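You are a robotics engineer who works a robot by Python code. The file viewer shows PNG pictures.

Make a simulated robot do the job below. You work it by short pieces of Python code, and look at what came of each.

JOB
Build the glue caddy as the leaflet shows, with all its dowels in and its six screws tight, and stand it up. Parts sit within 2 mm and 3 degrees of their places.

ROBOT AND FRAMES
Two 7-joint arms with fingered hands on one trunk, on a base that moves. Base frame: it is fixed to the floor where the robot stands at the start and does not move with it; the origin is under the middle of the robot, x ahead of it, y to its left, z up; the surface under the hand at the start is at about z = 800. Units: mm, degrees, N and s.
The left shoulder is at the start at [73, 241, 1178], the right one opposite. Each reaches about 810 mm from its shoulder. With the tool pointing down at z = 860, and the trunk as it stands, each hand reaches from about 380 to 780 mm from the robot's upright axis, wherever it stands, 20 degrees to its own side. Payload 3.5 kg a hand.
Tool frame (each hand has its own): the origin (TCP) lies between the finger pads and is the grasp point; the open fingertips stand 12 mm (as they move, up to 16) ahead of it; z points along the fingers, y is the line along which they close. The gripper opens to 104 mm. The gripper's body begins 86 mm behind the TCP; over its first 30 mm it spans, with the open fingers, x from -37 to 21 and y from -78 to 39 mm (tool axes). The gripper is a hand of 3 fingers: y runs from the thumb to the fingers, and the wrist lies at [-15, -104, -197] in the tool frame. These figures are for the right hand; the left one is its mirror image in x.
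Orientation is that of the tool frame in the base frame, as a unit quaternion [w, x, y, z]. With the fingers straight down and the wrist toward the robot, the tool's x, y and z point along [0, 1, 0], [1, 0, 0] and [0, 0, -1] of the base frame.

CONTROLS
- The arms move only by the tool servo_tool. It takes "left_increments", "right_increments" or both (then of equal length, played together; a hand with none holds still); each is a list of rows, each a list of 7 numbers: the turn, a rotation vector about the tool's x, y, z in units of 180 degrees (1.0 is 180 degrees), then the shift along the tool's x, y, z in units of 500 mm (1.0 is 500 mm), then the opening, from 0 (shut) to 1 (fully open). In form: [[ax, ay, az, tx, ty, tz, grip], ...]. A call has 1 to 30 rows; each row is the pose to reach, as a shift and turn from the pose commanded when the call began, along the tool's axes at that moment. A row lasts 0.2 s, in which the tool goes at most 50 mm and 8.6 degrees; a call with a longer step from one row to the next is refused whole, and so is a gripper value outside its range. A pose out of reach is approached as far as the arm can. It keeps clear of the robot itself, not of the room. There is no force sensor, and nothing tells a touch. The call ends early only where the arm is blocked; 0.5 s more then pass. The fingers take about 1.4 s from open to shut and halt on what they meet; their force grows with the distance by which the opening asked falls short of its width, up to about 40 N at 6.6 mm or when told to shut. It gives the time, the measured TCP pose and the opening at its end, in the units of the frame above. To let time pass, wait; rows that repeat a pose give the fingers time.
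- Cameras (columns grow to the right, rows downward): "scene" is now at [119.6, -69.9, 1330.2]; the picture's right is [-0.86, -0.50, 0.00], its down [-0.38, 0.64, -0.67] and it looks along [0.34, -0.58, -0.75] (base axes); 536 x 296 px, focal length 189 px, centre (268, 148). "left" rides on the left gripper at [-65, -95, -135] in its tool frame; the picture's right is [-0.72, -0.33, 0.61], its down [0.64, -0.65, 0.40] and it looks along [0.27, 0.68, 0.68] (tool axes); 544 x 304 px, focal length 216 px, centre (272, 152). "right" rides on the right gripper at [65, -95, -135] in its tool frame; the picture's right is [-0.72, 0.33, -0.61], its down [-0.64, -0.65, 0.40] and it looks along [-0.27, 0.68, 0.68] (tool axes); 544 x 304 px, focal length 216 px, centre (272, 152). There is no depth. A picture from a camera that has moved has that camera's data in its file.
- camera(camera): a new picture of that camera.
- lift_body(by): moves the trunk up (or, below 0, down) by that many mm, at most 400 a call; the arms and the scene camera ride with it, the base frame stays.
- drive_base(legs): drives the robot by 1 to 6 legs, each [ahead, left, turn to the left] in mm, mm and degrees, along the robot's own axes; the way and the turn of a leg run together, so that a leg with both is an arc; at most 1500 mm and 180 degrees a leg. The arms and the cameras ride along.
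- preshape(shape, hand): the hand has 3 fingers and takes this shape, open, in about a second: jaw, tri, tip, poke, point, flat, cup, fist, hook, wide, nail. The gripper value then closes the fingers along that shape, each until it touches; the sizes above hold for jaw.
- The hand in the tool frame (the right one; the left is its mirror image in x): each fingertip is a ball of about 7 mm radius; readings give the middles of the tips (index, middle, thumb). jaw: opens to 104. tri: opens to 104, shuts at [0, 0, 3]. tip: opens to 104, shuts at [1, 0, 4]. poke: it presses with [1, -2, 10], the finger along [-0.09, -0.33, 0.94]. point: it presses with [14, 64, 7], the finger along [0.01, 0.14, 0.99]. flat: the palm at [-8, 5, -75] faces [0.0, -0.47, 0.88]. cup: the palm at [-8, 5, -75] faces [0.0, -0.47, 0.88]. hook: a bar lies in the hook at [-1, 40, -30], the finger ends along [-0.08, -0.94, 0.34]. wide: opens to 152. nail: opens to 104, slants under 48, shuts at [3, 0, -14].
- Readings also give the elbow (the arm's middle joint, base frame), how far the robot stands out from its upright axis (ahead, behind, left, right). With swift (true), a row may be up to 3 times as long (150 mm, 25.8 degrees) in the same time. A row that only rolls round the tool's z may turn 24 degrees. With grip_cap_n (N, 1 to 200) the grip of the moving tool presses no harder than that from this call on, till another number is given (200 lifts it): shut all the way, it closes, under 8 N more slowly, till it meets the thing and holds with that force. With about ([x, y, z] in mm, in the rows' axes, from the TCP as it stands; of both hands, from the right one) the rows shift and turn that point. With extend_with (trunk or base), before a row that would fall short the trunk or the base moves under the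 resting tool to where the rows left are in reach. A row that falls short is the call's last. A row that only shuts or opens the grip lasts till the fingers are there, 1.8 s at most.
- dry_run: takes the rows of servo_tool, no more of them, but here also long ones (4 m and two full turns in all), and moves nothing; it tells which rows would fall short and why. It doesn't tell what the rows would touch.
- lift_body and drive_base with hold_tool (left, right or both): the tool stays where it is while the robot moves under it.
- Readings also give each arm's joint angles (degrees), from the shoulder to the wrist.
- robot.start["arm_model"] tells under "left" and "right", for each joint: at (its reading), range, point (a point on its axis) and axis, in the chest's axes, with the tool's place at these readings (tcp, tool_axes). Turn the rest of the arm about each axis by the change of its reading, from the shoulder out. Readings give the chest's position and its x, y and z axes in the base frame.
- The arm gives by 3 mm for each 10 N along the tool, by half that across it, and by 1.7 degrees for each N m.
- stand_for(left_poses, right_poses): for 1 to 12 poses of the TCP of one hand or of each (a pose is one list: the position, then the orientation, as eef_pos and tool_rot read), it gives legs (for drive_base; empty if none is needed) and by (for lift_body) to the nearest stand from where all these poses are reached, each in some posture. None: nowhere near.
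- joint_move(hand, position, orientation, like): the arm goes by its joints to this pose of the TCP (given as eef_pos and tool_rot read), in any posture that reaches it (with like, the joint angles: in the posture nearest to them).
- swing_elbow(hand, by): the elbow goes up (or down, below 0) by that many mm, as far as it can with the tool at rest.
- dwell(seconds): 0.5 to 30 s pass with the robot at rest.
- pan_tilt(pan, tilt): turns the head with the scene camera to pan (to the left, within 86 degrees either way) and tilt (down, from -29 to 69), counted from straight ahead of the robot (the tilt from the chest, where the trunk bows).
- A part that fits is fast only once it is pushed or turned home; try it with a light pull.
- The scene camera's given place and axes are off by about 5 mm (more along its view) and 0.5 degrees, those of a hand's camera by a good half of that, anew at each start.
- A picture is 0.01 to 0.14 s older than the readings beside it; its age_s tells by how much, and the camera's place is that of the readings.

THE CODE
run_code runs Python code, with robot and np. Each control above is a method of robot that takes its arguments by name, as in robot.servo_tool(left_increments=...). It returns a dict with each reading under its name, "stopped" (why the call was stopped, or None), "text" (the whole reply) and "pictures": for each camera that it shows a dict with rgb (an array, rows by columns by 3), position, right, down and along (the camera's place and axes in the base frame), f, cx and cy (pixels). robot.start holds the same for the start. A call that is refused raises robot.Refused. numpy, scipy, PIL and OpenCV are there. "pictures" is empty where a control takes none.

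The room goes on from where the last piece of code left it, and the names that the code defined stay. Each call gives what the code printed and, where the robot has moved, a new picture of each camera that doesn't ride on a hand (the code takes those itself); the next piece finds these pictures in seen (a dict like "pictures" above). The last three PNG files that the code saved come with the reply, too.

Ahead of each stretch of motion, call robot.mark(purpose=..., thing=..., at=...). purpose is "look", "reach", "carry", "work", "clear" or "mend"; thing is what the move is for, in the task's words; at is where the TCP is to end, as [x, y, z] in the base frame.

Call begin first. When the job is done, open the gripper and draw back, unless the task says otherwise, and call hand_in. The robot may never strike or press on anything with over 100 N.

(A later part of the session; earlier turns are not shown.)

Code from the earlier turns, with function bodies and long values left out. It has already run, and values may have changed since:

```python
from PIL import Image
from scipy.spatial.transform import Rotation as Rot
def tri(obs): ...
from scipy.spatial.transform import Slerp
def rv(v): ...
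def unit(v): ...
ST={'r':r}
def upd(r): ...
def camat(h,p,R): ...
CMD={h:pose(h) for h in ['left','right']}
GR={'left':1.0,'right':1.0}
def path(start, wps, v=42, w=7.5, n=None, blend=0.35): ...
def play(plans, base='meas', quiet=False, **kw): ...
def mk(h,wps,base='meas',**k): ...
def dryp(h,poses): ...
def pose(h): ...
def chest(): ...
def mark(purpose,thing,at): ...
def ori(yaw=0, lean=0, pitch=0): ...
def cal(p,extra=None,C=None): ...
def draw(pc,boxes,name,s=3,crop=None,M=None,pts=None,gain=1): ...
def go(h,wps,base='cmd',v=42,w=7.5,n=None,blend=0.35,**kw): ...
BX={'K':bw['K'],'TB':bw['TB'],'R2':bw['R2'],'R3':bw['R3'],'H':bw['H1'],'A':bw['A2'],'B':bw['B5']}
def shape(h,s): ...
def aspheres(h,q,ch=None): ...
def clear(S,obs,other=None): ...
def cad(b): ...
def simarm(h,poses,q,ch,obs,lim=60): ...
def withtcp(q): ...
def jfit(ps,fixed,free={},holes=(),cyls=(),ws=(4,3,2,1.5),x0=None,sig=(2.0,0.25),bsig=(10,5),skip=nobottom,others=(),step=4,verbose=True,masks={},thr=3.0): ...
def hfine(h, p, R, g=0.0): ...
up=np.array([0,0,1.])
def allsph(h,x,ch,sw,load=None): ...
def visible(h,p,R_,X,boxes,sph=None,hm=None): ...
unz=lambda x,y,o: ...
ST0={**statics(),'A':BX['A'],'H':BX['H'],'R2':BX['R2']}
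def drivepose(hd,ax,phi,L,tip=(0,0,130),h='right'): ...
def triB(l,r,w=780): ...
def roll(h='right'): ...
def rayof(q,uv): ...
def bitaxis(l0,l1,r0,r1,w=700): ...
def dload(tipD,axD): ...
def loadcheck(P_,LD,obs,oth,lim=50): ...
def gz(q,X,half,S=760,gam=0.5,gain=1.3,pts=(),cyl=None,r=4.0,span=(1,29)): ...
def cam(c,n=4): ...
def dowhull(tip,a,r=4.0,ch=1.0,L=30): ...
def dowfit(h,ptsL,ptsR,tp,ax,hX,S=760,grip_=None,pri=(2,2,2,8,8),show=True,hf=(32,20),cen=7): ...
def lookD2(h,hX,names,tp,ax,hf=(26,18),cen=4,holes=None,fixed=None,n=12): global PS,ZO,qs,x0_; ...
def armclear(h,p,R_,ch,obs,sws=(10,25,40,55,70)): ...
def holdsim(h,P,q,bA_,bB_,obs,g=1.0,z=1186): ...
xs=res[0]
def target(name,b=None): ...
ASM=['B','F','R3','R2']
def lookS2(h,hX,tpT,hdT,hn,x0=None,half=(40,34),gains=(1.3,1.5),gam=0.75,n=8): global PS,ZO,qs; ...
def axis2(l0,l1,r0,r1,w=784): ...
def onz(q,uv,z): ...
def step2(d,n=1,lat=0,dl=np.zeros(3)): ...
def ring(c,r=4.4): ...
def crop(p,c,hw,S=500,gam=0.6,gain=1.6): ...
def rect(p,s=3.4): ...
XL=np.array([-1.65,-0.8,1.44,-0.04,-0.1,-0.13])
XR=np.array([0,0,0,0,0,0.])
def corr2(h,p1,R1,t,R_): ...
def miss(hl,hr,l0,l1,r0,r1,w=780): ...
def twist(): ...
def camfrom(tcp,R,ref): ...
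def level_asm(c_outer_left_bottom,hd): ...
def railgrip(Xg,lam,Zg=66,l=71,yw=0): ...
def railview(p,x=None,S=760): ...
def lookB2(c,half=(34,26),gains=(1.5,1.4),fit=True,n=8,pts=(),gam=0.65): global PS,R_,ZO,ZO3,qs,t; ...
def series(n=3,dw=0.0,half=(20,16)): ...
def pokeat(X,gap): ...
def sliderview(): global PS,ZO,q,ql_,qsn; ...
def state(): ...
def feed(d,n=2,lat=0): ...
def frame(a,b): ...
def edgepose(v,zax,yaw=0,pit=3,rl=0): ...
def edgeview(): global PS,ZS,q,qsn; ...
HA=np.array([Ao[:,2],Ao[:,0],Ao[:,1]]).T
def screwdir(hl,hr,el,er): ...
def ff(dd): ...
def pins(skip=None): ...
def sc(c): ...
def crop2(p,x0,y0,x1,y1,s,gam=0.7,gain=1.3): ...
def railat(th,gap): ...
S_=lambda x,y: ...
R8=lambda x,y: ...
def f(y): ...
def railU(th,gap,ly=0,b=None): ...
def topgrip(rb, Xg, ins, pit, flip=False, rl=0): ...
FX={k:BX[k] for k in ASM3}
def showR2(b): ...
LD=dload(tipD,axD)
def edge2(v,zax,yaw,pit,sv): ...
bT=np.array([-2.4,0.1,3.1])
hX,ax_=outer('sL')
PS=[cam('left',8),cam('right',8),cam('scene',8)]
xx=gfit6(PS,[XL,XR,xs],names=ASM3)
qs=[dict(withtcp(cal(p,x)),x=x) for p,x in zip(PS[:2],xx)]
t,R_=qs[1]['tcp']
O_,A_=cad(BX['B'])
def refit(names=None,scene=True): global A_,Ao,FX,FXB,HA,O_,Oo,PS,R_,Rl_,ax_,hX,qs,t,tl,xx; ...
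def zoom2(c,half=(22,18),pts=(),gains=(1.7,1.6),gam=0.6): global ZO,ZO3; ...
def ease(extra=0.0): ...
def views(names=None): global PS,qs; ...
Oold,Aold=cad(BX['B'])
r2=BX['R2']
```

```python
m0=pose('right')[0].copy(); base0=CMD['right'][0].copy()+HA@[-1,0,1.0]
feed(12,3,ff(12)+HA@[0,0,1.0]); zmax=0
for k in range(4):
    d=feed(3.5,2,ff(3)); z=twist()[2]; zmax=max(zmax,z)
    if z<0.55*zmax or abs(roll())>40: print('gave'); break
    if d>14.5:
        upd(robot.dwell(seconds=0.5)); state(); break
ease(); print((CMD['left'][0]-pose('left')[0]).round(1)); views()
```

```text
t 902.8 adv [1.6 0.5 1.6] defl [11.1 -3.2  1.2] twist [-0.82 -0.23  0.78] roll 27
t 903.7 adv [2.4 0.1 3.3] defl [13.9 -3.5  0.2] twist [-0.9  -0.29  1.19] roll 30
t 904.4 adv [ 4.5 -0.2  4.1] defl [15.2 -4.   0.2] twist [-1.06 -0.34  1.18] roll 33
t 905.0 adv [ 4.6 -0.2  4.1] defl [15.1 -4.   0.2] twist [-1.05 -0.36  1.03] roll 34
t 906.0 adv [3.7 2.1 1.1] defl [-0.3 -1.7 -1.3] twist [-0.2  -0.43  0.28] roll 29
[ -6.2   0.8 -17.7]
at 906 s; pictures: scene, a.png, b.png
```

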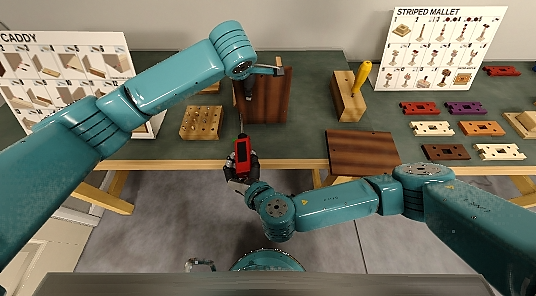

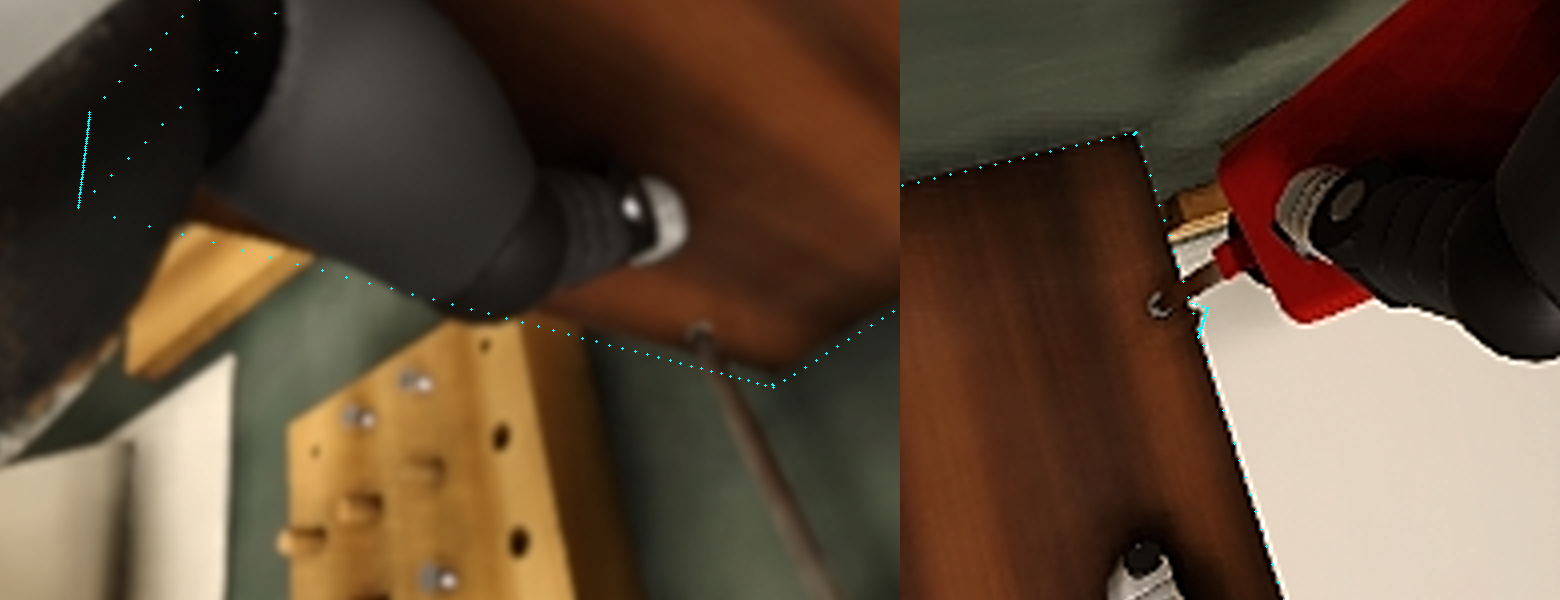

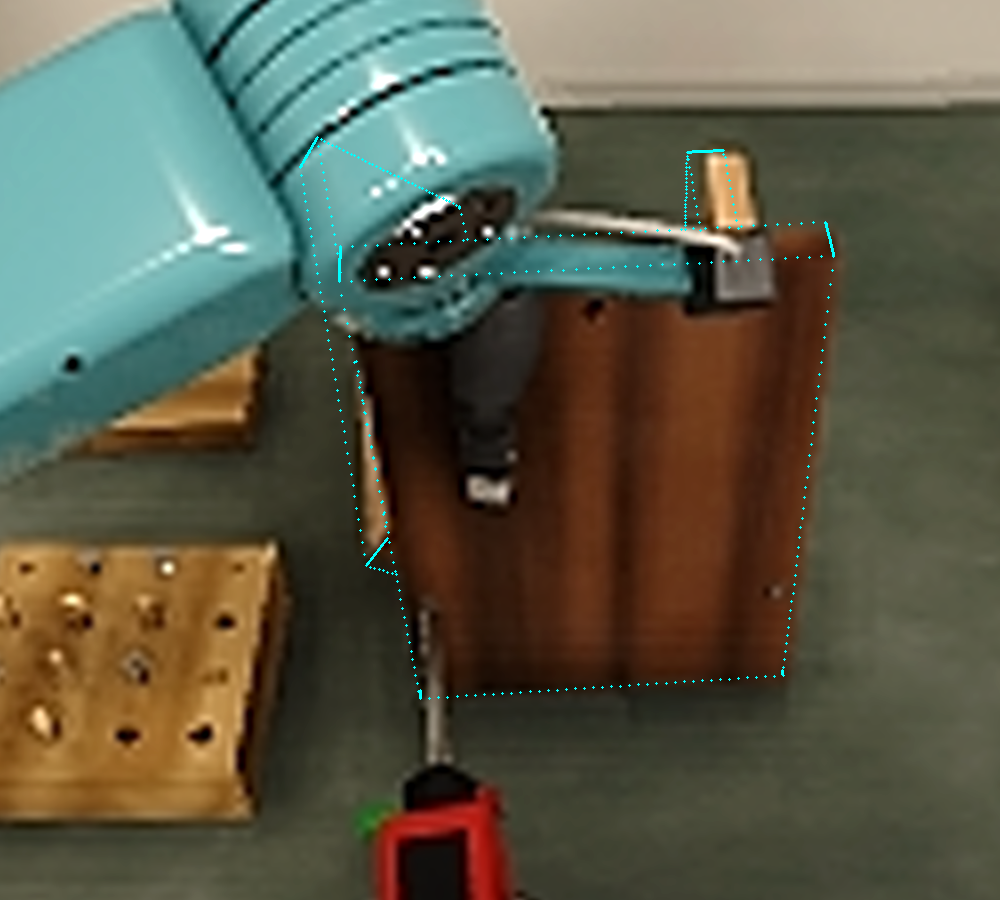

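```python
def refit2():
    Oold,Aold=cad(BX['B']); r2=BX['R2']; refit(); BX['R2']=(O_+A_@(Aold.T@(r2[0]-Oold)),A_@Aold.T@r2[1],r2[2])
    print('heading',np.degrees(np.arctan2(A_[1,2],A_[0,2])).round(2),A_[2].round(3),hX.round(1))
refit2()
zoom2(hX-ax_*12,(26,18),[hX]); Image.fromarray(draw(cal(PS[2],xx[2]),{k:BX[k] for k in ASM},None,8,gain=1.1)[300:1200,1500:2500]).save('b.png'); print(ST['r']['right_fingertips'])
```

```text
assembly moved [ 0.68 -0.22 -1.17 -0.03 -0.25 -1.28]
heading 3.4 [-0.  1.  0.] [ 527.9 -296.7  857.5]
[[4.1, 24.4, 4.0], [-12.0, 16.1, 2.5], [18.7, -24.4, 1.4]]
at 906 s; pictures: a.png, b.png
```

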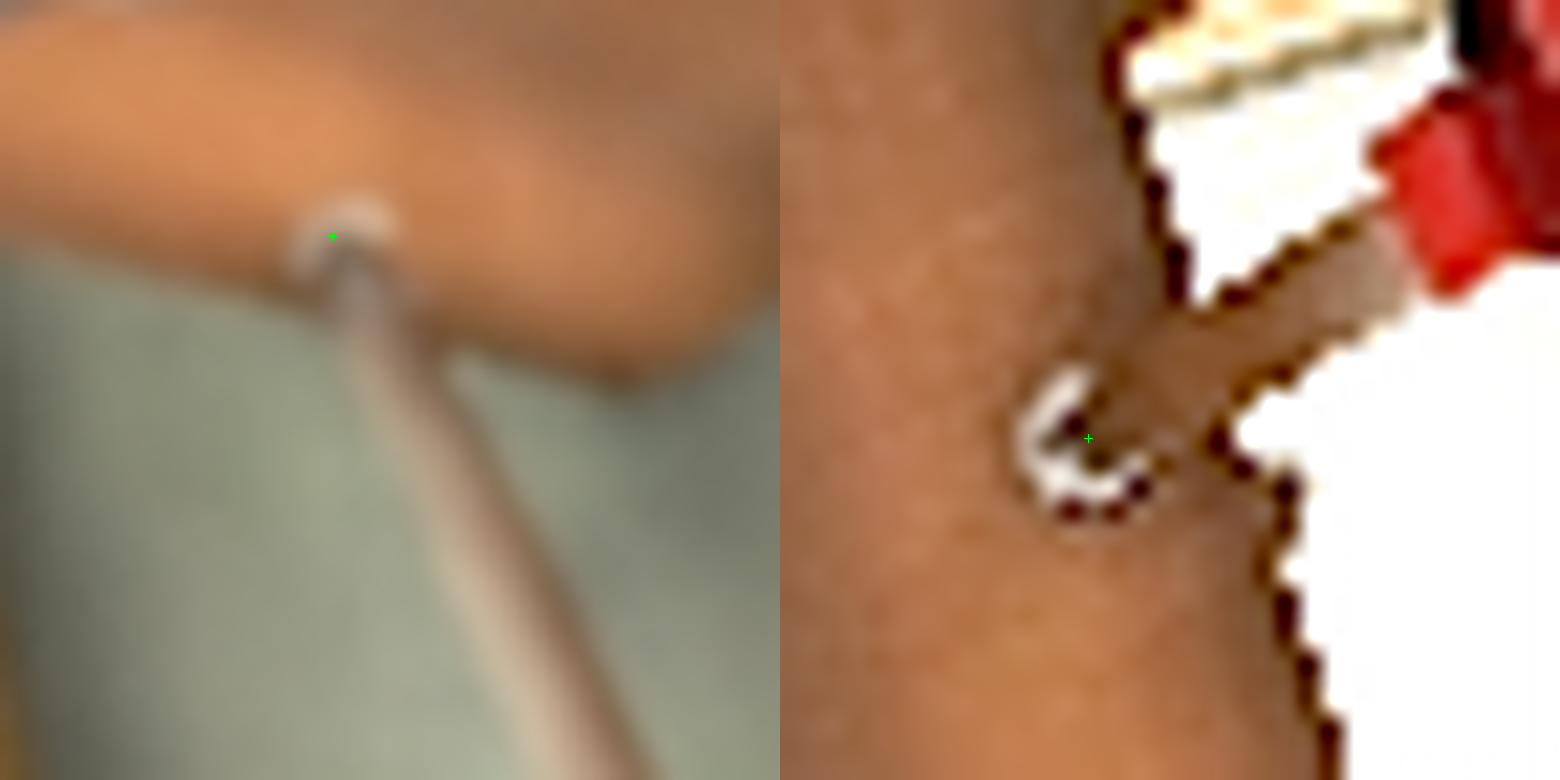

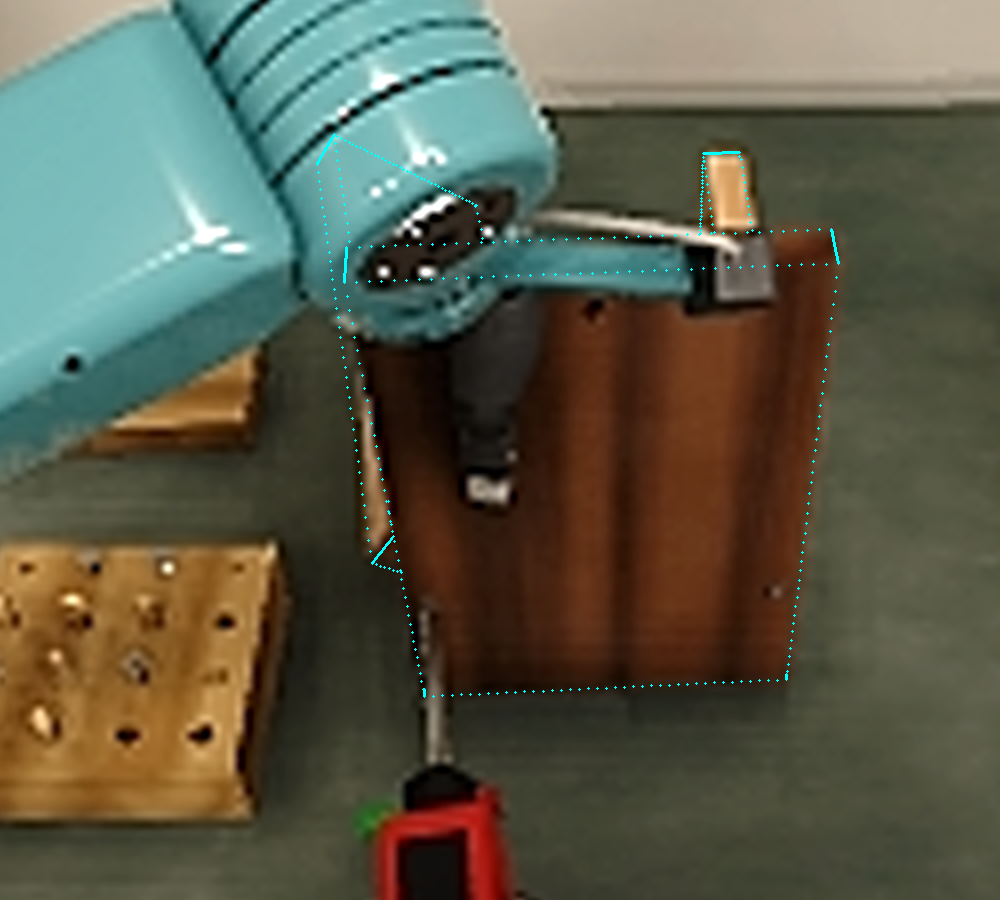

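```python
m0=pose('right')[0].copy(); base0=CMD['right'][0].copy()+HA@[-0.5,1.0,0.8]
feed(15,3,ff(13)+HA@[0,1.0,0.8])
for k in range(8):
    upd(robot.dwell(seconds=0.5)); d=state(); z=twist()[2]
    if z<0.5 or abs(roll())>42: print('gave'); break
ease(); print((CMD['left'][0]-pose('left')[0]).round(1)); views()
```

```text
t 906.9 adv [ 1.8 -2.2  0.6] defl [13.  -1.8  2.2] twist [-0.88 -0.06  0.91] roll 31
t 907.6 adv [ 2.  -2.1  0.8] defl [12.8 -1.9  2. ] twist [-0.88 -0.06  0.91] roll 31
t 908.2 adv [ 2.6 -1.9  1.3] defl [12.1 -2.1  1.5] twist [-0.83  0.13  0.27] roll 31
gave
t 909.0 adv [ 3.2 -0.7 -0.2] defl [-2.3 -0.  -0.3] twist [ 0.04 -0.11  0.09] roll 30
[ -5.2   0.1 -18. ]
at 909 s; pictures: scene, a.png, b.png
```

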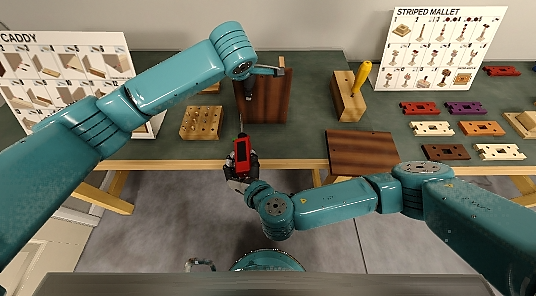

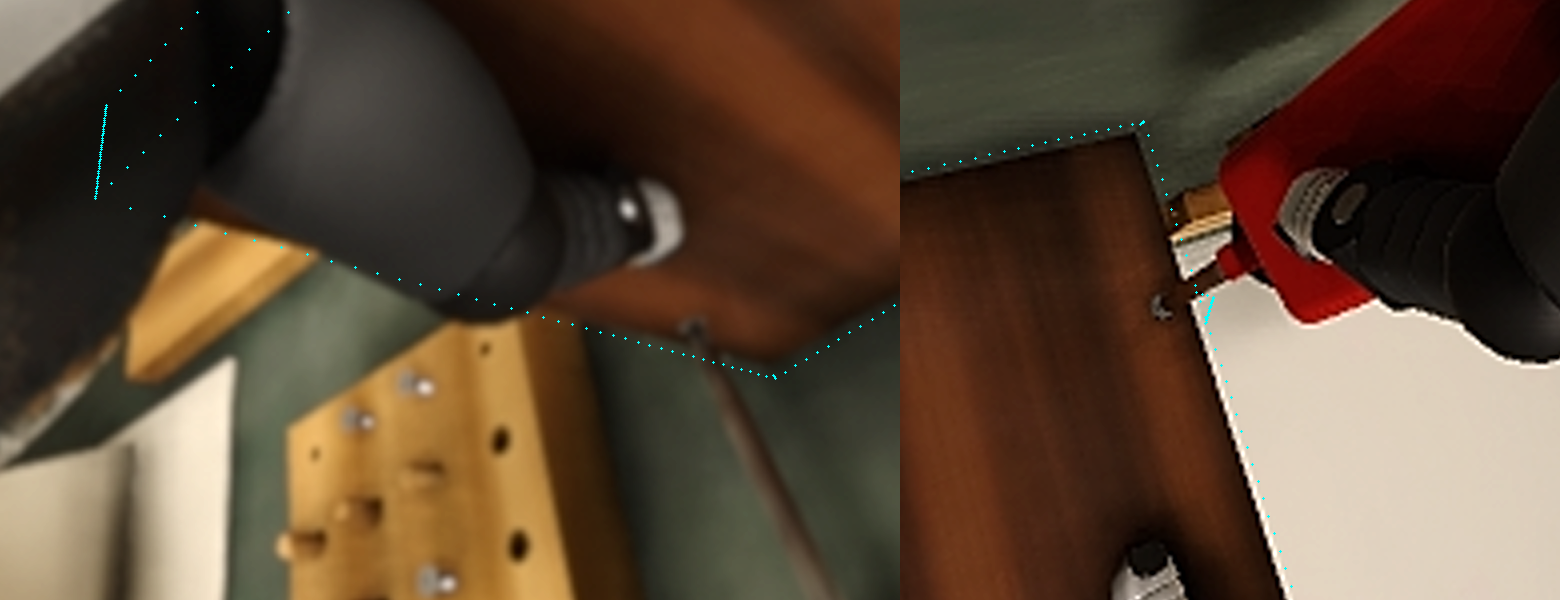

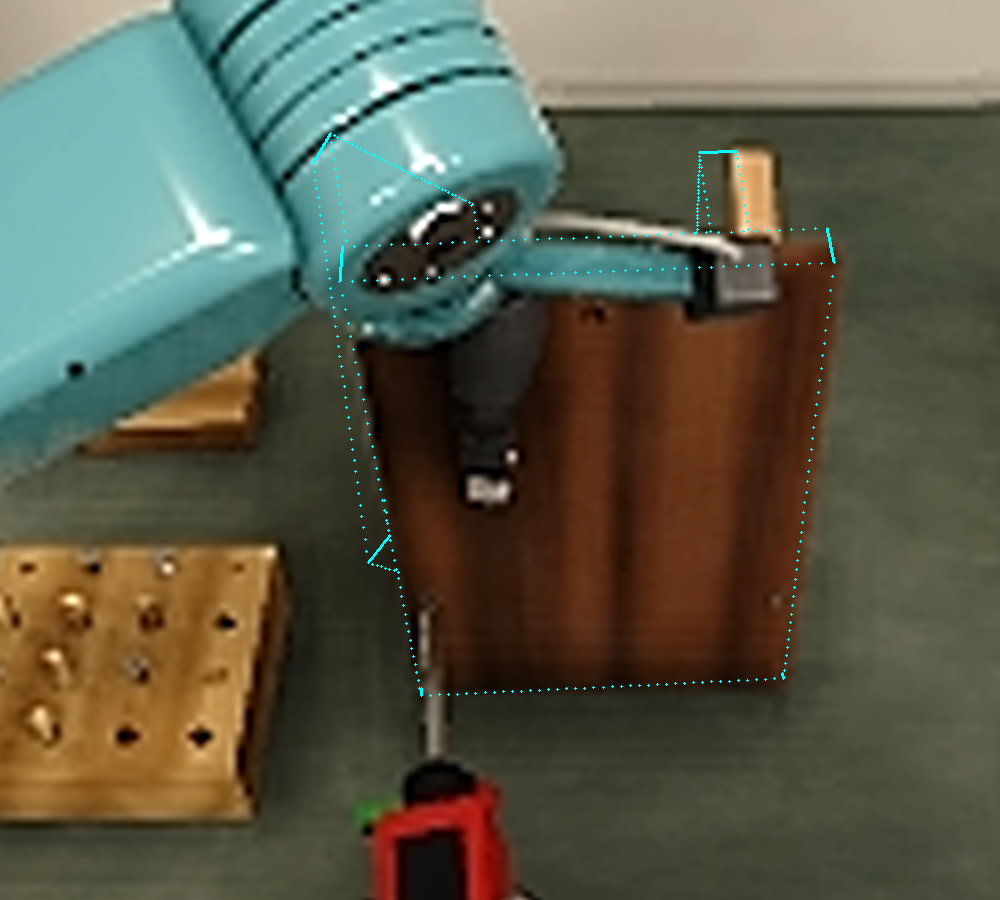

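```python
refit2(); BX['R2']=railU(0,12,b=BX['B'])
Image.fromarray(draw(qs[0],{k:BX[k] for k in ASM},None,4,gain=1.5)[100:1100,500:1800]).save('a.png'); Image.fromarray(crop2(PS[2],215,45,300,130,10)).save('b.png')
```

```text
assembly moved [-0.58 -0.76  1.31 -0.   -0.66 -2.87]
heading 0.52 [-0.    1.    0.01] [ 531.4 -296.9  858.7]
at 909 s; pictures: a.png, b.png
```

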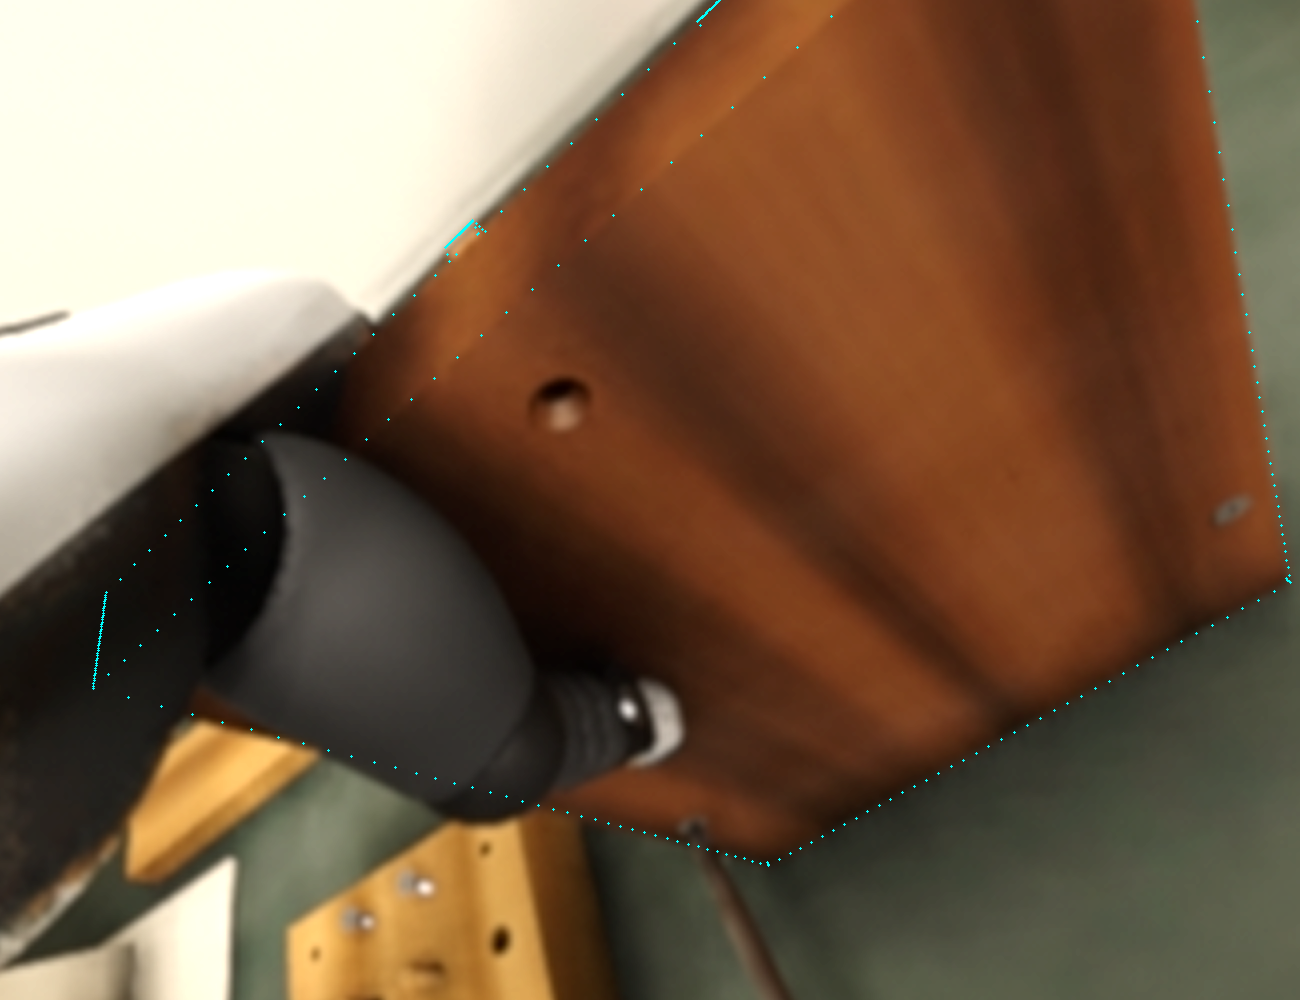

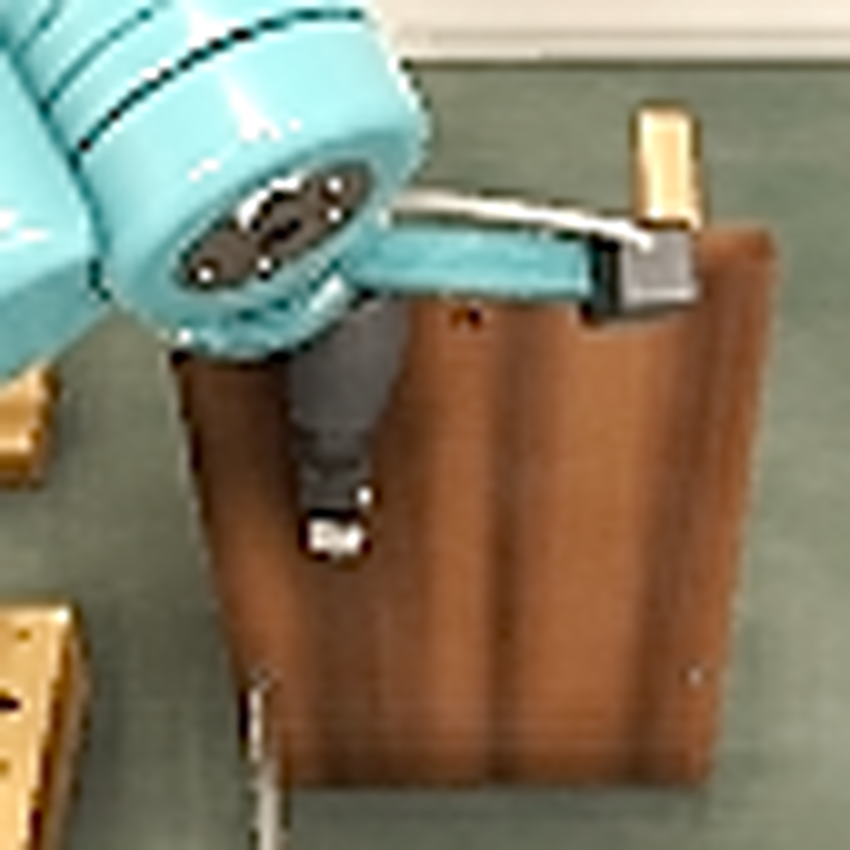

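```python
obs={k:v for k,v in ST0.items() if k!='red'}; obs.update({k:BX[k] for k in ASM}); ch=chest()
qr=np.array(ST['r']['right_joint angles']); othR=np.vstack([hfine('right',*pose('right'),0.25),aspheres('right',qr,ch),np.c_[t+LD[:,:3]@R_.T,LD[:,3]]])
for Xg,pit in ((50,15),(60,20),(60,25),(70,25),(80,30),(80,35),(100,40)):
    p,R=topgrip(BX['R2'],Xg,36,pit); S,d=allsph('left',(p,R,0.35),ch,30); c_=clear(np.vstack([hfine('left',p,R,0.35),S[-6:]]),obs,othR); c=camat('left',p,R)
    print(Xg,pit,round(d),{k:round(v) for k,v in c_.items() if v<40},(A_.T@(c['position']-O_)).round(0),visible('left',p,R,np.array([O_+A_@[75,20,6],hX-ax_*10,O_+A_@[80,80,12]]),[BX['B']])[0])
pg,Rg=topgrip(BX['R2'],70,36,22)
pl,Rl=pose('left'); pV,RV=pg-Rg[:,2]*75+A_[:,0]*10,Rg
PL=path((pl,Rl,0.45),[(pl+up*100,Rl,0.45),(pl+up*105+A_@[55,0,40],Slerp([0,1],Rot.from_matrix([Rl,Rg]))(0.6).as_matrix(),0.42),(pV,RV,0.4),(pg,Rg,0.35)])
simarm('left',PL,np.array(ST['r']['left_joint angles']),ch,obs); print([round(min(clear(hfine('left',*x),{k:BX[k] for k in ASM}).values())) for x in PL])
```

```text
50 15 570 {'table': 33, 'Kp': 37, 'B': 13, 'F': 13, 'R2': 8} [166. 158. -33.] [ True  True  True]
60 20 564 {'table': 32, 'B': 15, 'F': 12, 'R2': 8} [166. 149. -33.] [ True  True  True]
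60 25 550 {'table': 32, 'Kp': 39, 'B': 7, 'F': 12, 'R2': 8} [166. 140. -42.] [ True  True False]
70 25 560 {'table': 32, 'B': 16, 'F': 12, 'R2': 8} [166. 140. -32.] [ True  True  True]
80 30 556 {'table': 31, 'B': 19, 'F': 11, 'R2': 8} [166. 129. -30.] [ True  True  True]
80 35 544 {'table': 31, 'B': 12, 'F': 11, 'R2': 8} [166. 118. -37.] [ True  True  True]
100 40 553 {'table': 31, 'Kp': 34, 'B': 24, 'F': 10, 'R2': 8} [166. 107. -23.] [ True False  True]
 n 19 err 0.0 jm 15 [ 73.  10. -56.  37.  85. -56. -87.] sw 56 elbow [ 301. -114. 1069.] {'table': (49, 18), 'Kp': (40, 18), 'B': (-1, 15), 'F': (48, 18), 'R2': (12, 18)}
[9, 11, 13, 14, 11, 8, 8, 10, 16, 23, 28, 33, 32, 21, 5, -6, 2, 6, 8]
at 909 s; pictures: none, as the robot has not moved
```

```python
pg,Rg=topgrip(BX['R2'],70,36,25); pV=pg+A_@[8,66,6]; slr=Slerp([0,1],Rot.from_matrix([Rl,Rg]))
WL=[(pl+up*100,Rl,0.45),(O_+A_@[105,222,45],slr(0.55).as_matrix(),0.42),(O_+A_@[108,150,82],slr(0.95).as_matrix(),0.4),(pV,Rg,0.4)]
PL=path((pl,Rl,0.45),WL+[(pg,Rg,0.35)])
simarm('left',PL,np.array(ST['r']['left_joint angles']),ch,obs); print([round(min(clear(hfine('left',*x),{k:BX[k] for k in ASM}).values())) for x in PL],[round(allsph('left',x,ch,30)[1]) for x in PL])
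print(visible('left',pV,Rg,np.array([O_+A_@[75,20,6],hX-ax_*10,O_+A_@[80,80,12],O_+A_@[80,0,200]]),[BX['B']])[0])
```

```text
n 19 err 0.0 jm 16 [ 71.  13. -57.  44.  84. -53. -85.] sw 57 elbow [ 296. -100. 1060.] {'table': (48, 18), 'Kp': (39, 18), 'B': (8, 0), 'F': (48, 18), 'R2': (12, 18)}
[10, 11, 14, 11, 5, 3, 5, 15, 28, 40, 49, 56, 49, 38, 31, 27, 11, 6, 8] [447, 446, 447, 444, 442, 442, 444, 448, 453, 461, 470, 481, 493, 507, 522, 537, 550, 556, 560]
[ True  True  True False]
at 909 s; pictures: none, as the robot has not moved
```

```python
mark('mend','left rail',pV)
pc,Rc=CMD['left']; pu=pl+up*1.0
play({'left':[((pc+pu)/2,Rc,0),(pu,Rc,0)]},'cmd',quiet=True); play({'left':[(pu,Rc,0.45)]},'cmd',quiet=True)
WL=[(pu+up*75,Rc,0.45),(pu+up*112,Rc,0.45),(O_+A_@[105,226,45],slr(0.55).as_matrix(),0.42),(O_+A_@[108,150,82],slr(0.95).as_matrix(),0.4),(pV,Rg,0.4)]
go('left',WL)
refit(); qs_,bx=jfit(PS,FX,{'R2':railU(0,14,b=BX['B'])},ws=(8,6,4,3,2,1.5),x0=xx,sig=(1.0,0.1)); showR2(bx['R2'])
Image.fromarray(draw(qs_[0],bx,None,2,gain=1.3)).save('a.png'); Image.fromarray(gz(qs[0],O_+A_@[76,40,6],50,S=1000,gam=0.65,gain=1.4)[0]).save('b.png')
```

```text
left p [ 636.86 -286.69  912.1 ] z [ 0.43  0.   -0.9 ] y [ 0.01 -1.    0.  ] open 42.6 cmd-meas [-0.38 -1.24  0.2 ] 0.29 q [76.4, 16.8, -57.9, 51.0, 83.8, -58.7, -77.4]
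t 915.5 stopped None
assembly moved [-1.07 -0.45 -0.23 -0.06  0.93  0.07]
left [-0.7   0.05  0.19  0.17 -0.06  0.02] [(225, 0.12), 0, 0]
right [-0.77  0.24 -0.35 -0.02 -0.04  0.01] [(26, 0.07), 0, 0]
scene [ 0.4   0.23 -0.96  0.02  0.02 -0.02] [(71, 0.15), 0, 0]
R2 sd [0.69 1.3  0.97 1.1  0.35 0.35]
turn 0.3 lean l,Z [ 0.4 -0.2]
dowel hole [69.6 19.4 11.4] top [ 71.4  18.5 261.4]
screw hole [69.4 57.4 11.6] top [ 71.2  56.5 261.6]
at 916 s; pictures: scene, a.png, b.png
```

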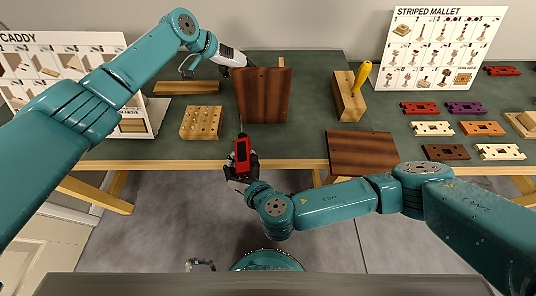

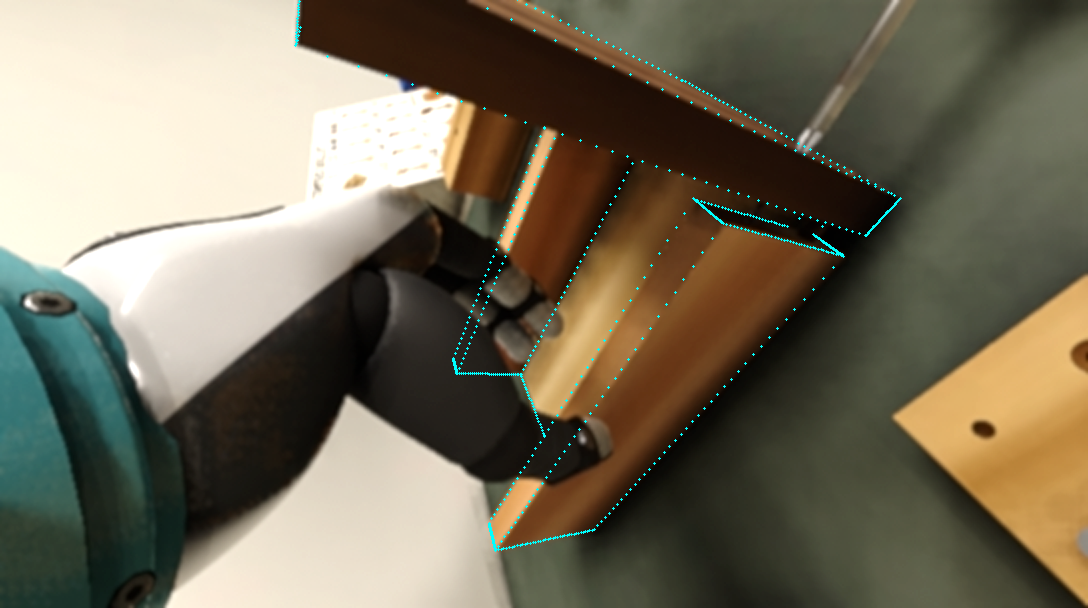

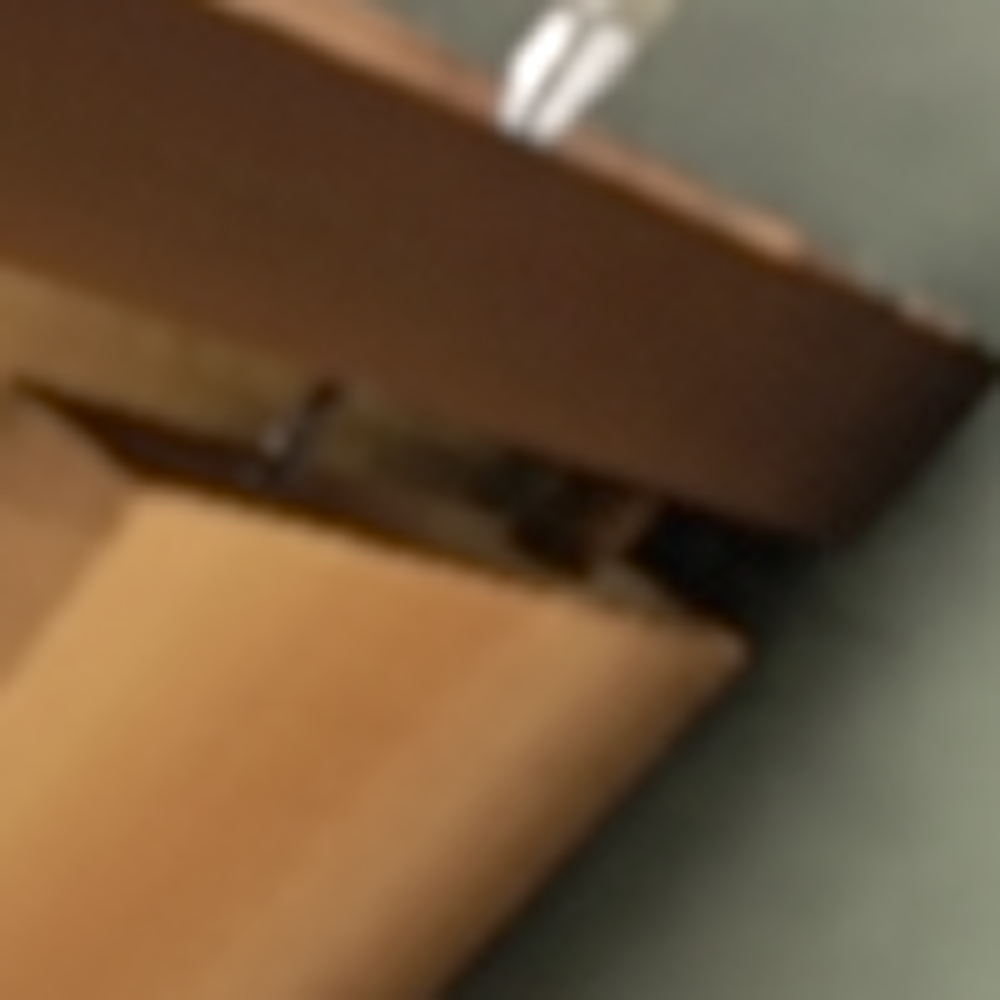

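```python
BX['R2']=bx['R2']; obs.update({k:BX[k] for k in ASM})
tipD=np.array([1.7,-2.1,158.0]); axD=unit(np.array([-0.02,-0.02,1])); LD=dload(tipD,axD); gT=unit(np.array([-0.47,0.88,0.01]))
pr,Rr=CMD['right']; pF,RF=drivepose(hX+up*8,ax_,-10,22,tip=tipD)
PR=mk('right',[(pr-ax_*14,Rr),(pF,RF)],'cmd'); dryp('right',PR); qr=simarm('right',PR,np.array(ST['r']['right_joint angles']),ch,obs); loadcheck(PR,LD,obs,None)
gW=RF@gT; gE=pF+RF@(tipD-axD*101)+gW*31; print(gW,gE)
othR=np.vstack([hfine('right',pF,RF,0.25),aspheres('right',qr,ch)]); LDw=np.c_[pF+LD[:,:3]@RF.T,LD[:,3]]
pl,Rl=CMD['left']
for yaw,ln in ((-20,-25),(-35,-25),(-50,-25)):
    RPo=rv(np.array([ln,0,0]))@ori(yaw); p0=gE+gW*7-RPo@bT; sl=Slerp([0,1],Rot.from_matrix([Rl,RPo]))
    PL=mk('left',[(np.array([610,-215,950.]),sl(0.1).as_matrix(),0),(np.array([480,-205,950.]),sl(0.6).as_matrix()),(p0+gW*12,RPo)],'cmd'); P2=PL+[(p0-gW*11,RPo,0)]; simarm('left',P2,np.array(ST['r']['left_joint angles']),ch,obs)
    print(yaw,ln,RPo[:,2].round(2),[round(clear(hfine('left',*x),{},othR)['other']) for x in P2],[round(clear(hfine('left',*x),{},LDw)['other']) for x in P2],[round(min(clear(hfine('left',*x),obs).values())) for x in P2])
```

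```text
every row is in reach
right fingertips at the last pose, as now bent (base frame): [[227.0, -384.0, 870.0], [222.0, -392.0, 885.0], [208.0, -425.0, 847.0]]
 n 8 err 0.0 jm 30 [ 39.  16. -99. 103. -73. -60.  19.] sw 48 elbow [ 169. -678.  924.] {}
load {'table': (30, 0), 'B': (11, 0), 'F': (48, 0), 'R2': (40, 0)}
[0.   0.79 0.62] [ 406.54 -272.01  884.11]
 n 14 err 0.0 jm 19 [ 36.  49. -46. 124.  42. -52.  47.] sw 63 elbow [ 139.   72. 1005.] {'B': (30, 0)}
-20 -25 [ 0.   -0.42 -0.91] [202, 220, 224, 211, 199, 179, 160, 141, 120, 99, 76, 53, 43, 27] [116, 123, 127, 116, 107, 103, 102, 98, 88, 71, 51, 31, 23, 1] [24, 27, 35, 35, 39, 44, 51, 59, 66, 67, 59, 60, 63, 62]
 n 13 err 0.0 jm 24 [ 39.  52. -48. 119.  58. -41.  24.] sw 68 elbow [ 141.   82. 1019.] {'B': (29, 0)}
-35 -25 [ 0.   -0.42 -0.91] [202, 220, 228, 216, 195, 172, 151, 128, 104, 80, 56, 45, 31] [115, 122, 127, 115, 106, 103, 101, 94, 77, 54, 32, 22, 1] [24, 26, 34, 36, 40, 46, 57, 66, 70, 61, 60, 63, 65]
 n 11 err 0.0 jm 30 [ 43.  53. -52. 113.  79. -37.  -6.] sw 71 elbow [ 150.   85. 1029.] {'B': (30, 0)}
-50 -25 [ 0.   -0.42 -0.91] [203, 224, 229, 205, 177, 149, 119, 88, 57, 43, 36] [115, 122, 124, 110, 103, 101, 90, 62, 34, 21, 1] [24, 26, 35, 39, 46, 59, 67, 65, 61, 64, 66]
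at 916 s; pictures: scene
```

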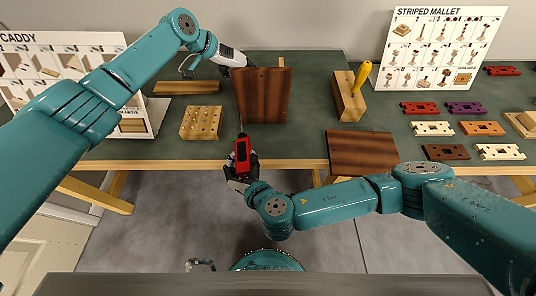

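```python
shape('left','poke'); GR['left']=0
RPo=rv(np.array([-25,0,0]))@ori(-35); p0=gE+gW*7-RPo@bT; sl=Slerp([0,1],Rot.from_matrix([Rl,RPo]))
PL=mk('left',[(np.array([610,-215,950.]),sl(0.1).as_matrix(),0),(np.array([480,-205,950.]),sl(0.6).as_matrix()),(p0+gW*14,RPo)],'cmd')
mark('mend','screwdriver slider',p0)
r=play({'left':PL,'right':PR},'cmd'); print([l for l in r['text'].split('\n') if 'reach' in l or 'short' in l])
PS=[cam('left',6),cam('right',6),cam('scene',6)]; qs=[dict(withtcp(cal(p,x)),x=x) for p,x in zip(PS,[XL,XR])]; t,R_=qs[1]['tcp']; tl,Rl_=qs[0]['tcp']
gE=t+R_@(tipD-axD*101+gT*31); ball=tl+Rl_@np.array(ST['r']['left_fingertips'][0]); print((R_.T@(ball-gE)).round(1))
qsc=cal(PS[2],xs); Zs=[gz(q,gE+gW*6,hf,S=780,gam=0.7,gain=1.3,pts=[gE,ball]) for q,hf in zip((qs[0],qsc),(45,20))]; ZO=[z[1] for z in Zs]
Image.fromarray(np.hstack([z[0] for z in Zs])).save('a.png'); Image.fromarray(crop2(PS[1],0,0,544,304,2)).save('b.png')
```

```text
poke 0.0 [[-2.0, 3.7, 3.7], [9.6, -3.0, -42.3], [-12.2, 1.0, -36.1]]
left p [ 408.02 -250.92  899.7 ] z [ 0.   -0.42 -0.91] y [ 0.82 -0.52  0.24] open 0.0 cmd-meas [-0.15 -1.43 -0.68] 0.23 q [43.3, 58.9, -52.2, 120.9, 62.3, -37.8, 24.8]
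right p [ 351.5 -297.5  869.7] z [ 1.    0.01 -0.  ] y [-0.01  0.98  0.17] open 25.1 cmd-meas [-2.06 -0.07 -1.  ] 0.27 q [36.5, 15.9, -96.3, 102.8, -74.1, -58.0, 18.2]
t 920.5 stopped None
[]
[-8.9 20.7  0.2]
at 921 s; pictures: scene, a.png, b.png
```

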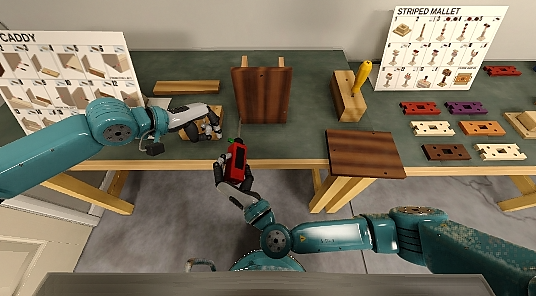

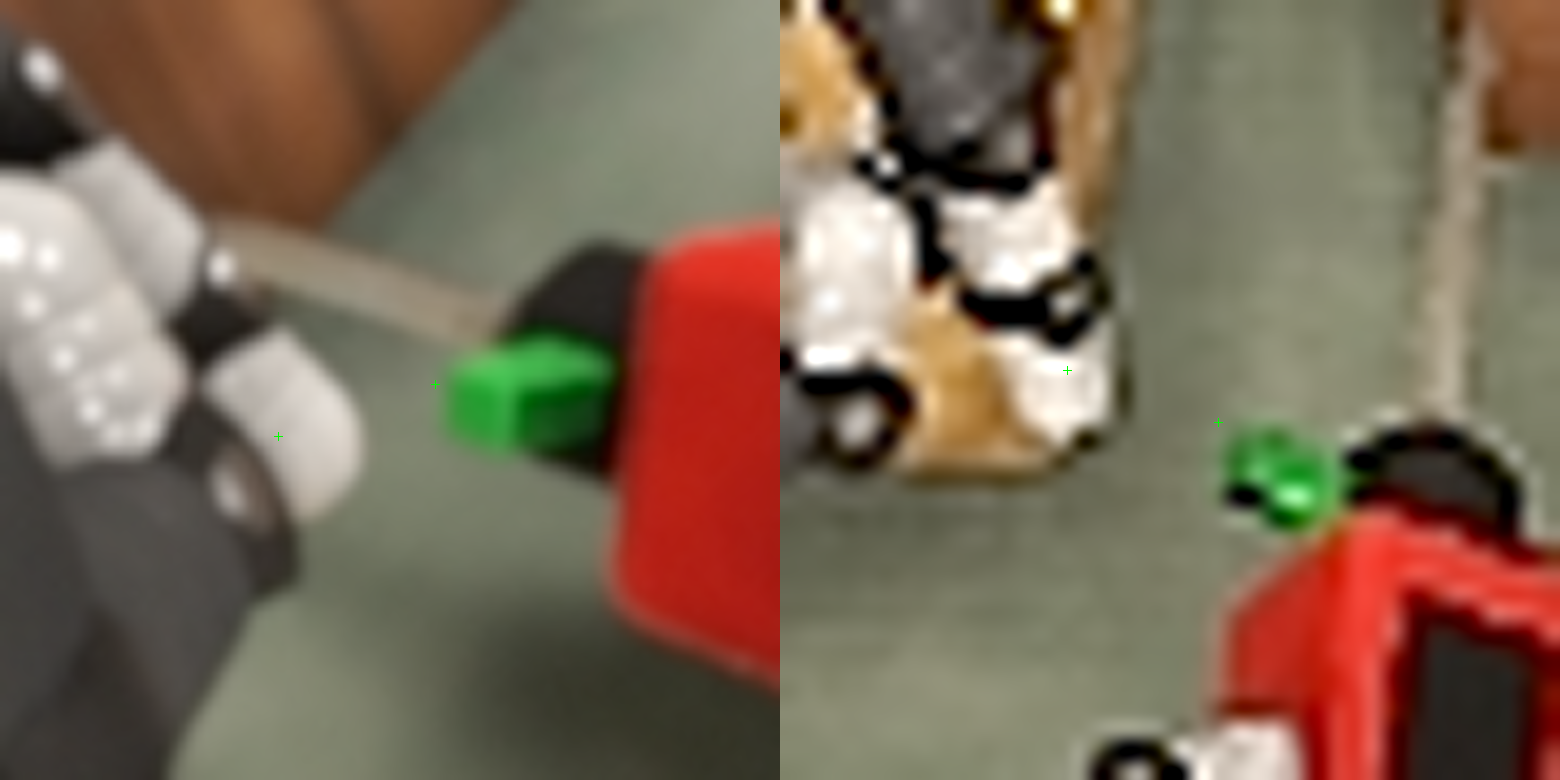

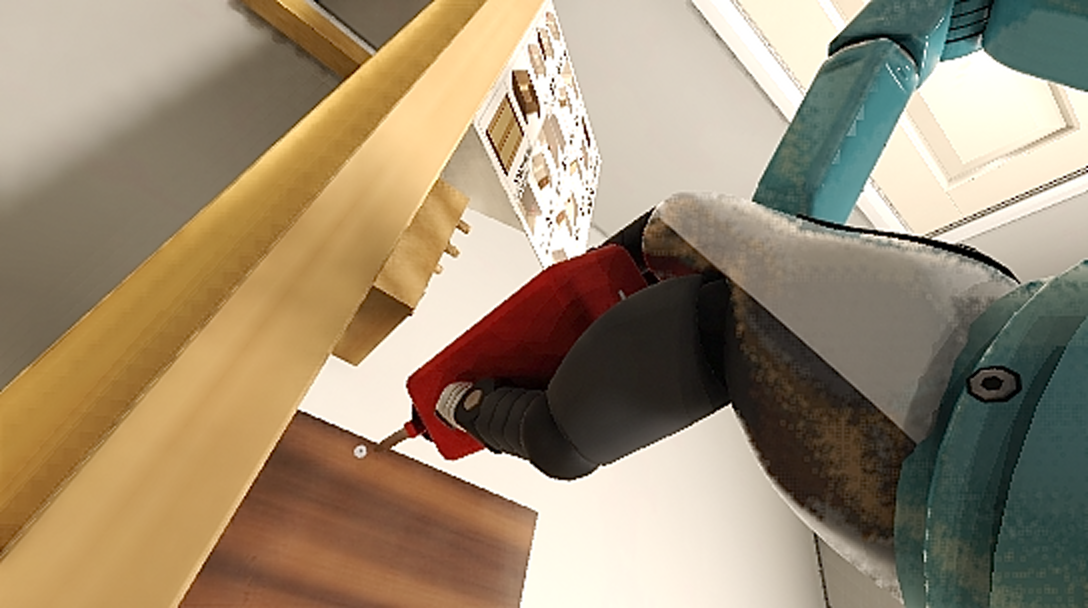

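```python
Xs,e1=tri([(qs[0],*unz(478,405,ZO[0])),(qsc,*unz(1258-780,460,ZO[1]))]); Xb,e2=tri([(qs[0],*unz(290,445,ZO[0])),(qsc,*unz(1068-780,388,ZO[1]))])
gW=R_@gT; side=np.cross(gW,R_[:,2]); Fm=np.array([gW,side,R_[:,2]]).T
print((Fm.T@(Xb-Xs)).round(1),(R_.T@(Xs-t)).round(1),e1,e2,(Xb-ball).round(1),(Fm.T@(Xs-gE)).round(1))
# with the slider's known distance from the axis as the depth
for q,uv in ((qs[0],unz(478,405,ZO[0])),(qsc,unz(1258-780,460,ZO[1]))):
    d=rayof(q,uv); print((Fm.T@d).round(2),(Fm.T@(q['position']+d*((gE-q['position'])@d)-gE)).round(1))
```

```text
[30.3 -1.2 -1.3] [-3.6 21.7 57.2] [array([0.7, 0.4]), array([-0. , -0.3])] [array([0.6, 0.3]), array([-0. , -0.2])] [-1.7 -0.  -0.9] [-8.4  3.8 -0.2]
[-0.76  0.28  0.58] [-2.4  1.5 -3.9]
[-0.34  0.76  0.56] [-6.8 -0.2 -3.9]
at 921 s; pictures: none, as the robot has not moved
```

```python
pl,Rl=CMD['left']; c_=Fm@[0,1.2,1.8]
play({'left':[(pl+c_-gW*d,Rl,0) for d in (8,17,23,28,32)]},'cmd')
PS=[cam('left',4),cam('right',4),cam('scene',4)]; qs=[dict(withtcp(cal(p,x)),x=x) for p,x in zip(PS,[XL,XR])]; t,R_=qs[1]['tcp']; print(roll(),CMD['right'][0]-pose('right')[0])
Zs=[gz(q,gE-gW*25,hf,S=520,gam=0.6,gain=1.4) for q,hf in zip((qs[0],qs[1],cal(PS[2],xs)),(50,30,20))]
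Image.fromarray(np.hstack([z[0] for z in Zs])).save('a.png')
```

```text
left p [ 409.87 -274.6   878.6 ] z [ 0.01 -0.42 -0.91] y [ 0.82 -0.52  0.24] open 0.0 cmd-meas [-0.38 -2.24 -0.19] 0.39 q [41.8, 53.3, -53.4, 118.9, 55.2, -38.7, 27.6]
t 922.0 stopped None
31.22848643928547 [-1.87  0.    0.2 ]
at 922 s; pictures: scene, a.png
```

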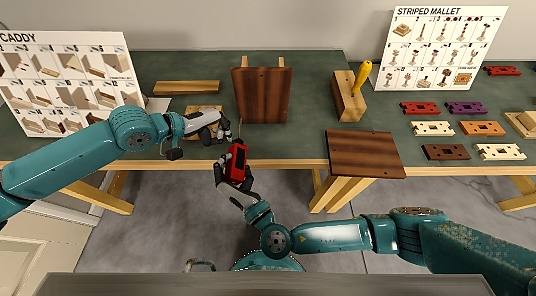

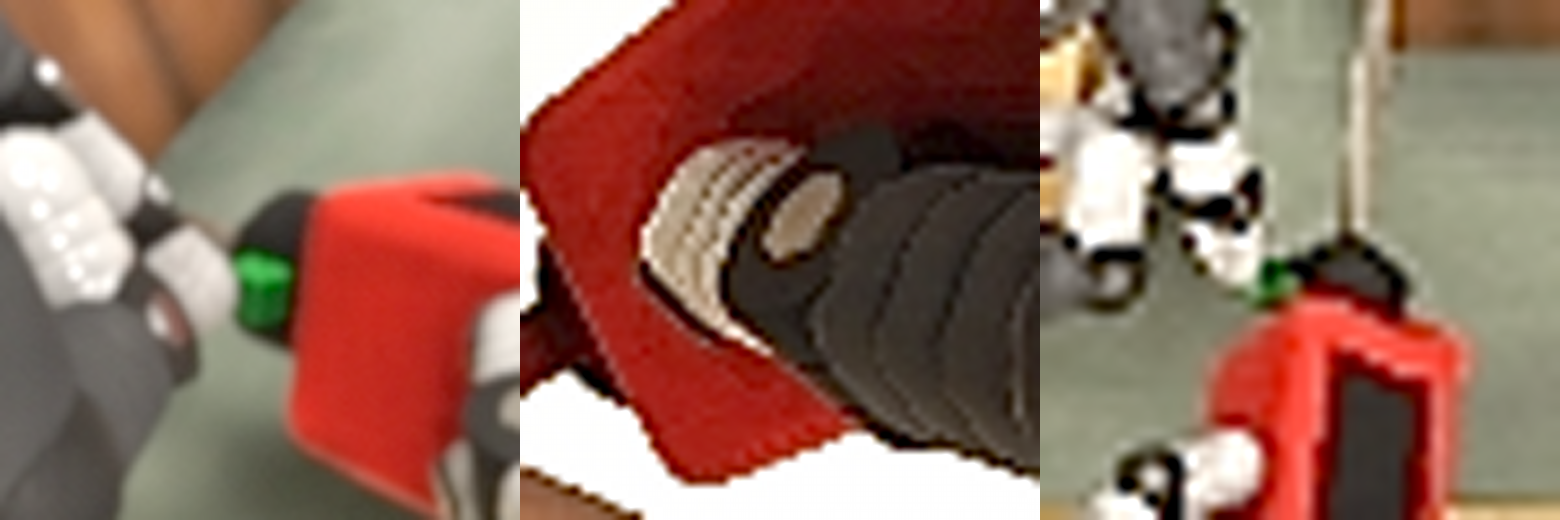

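```python
c=t+R_@(tipD-axD*101); im,zo=gz(qs[1],c-gW*22,30,S=780,gam=0.55,gain=1.6,pts=[c-gW*k for k in (0,20,31)]); im2,_=gz(qs[0],c+gW*20,30,S=780,gam=0.6,gain=1.4)
Image.fromarray(np.hstack([im2,im])).save('a.png')
```

```text
at 922 s; pictures: a.png
```

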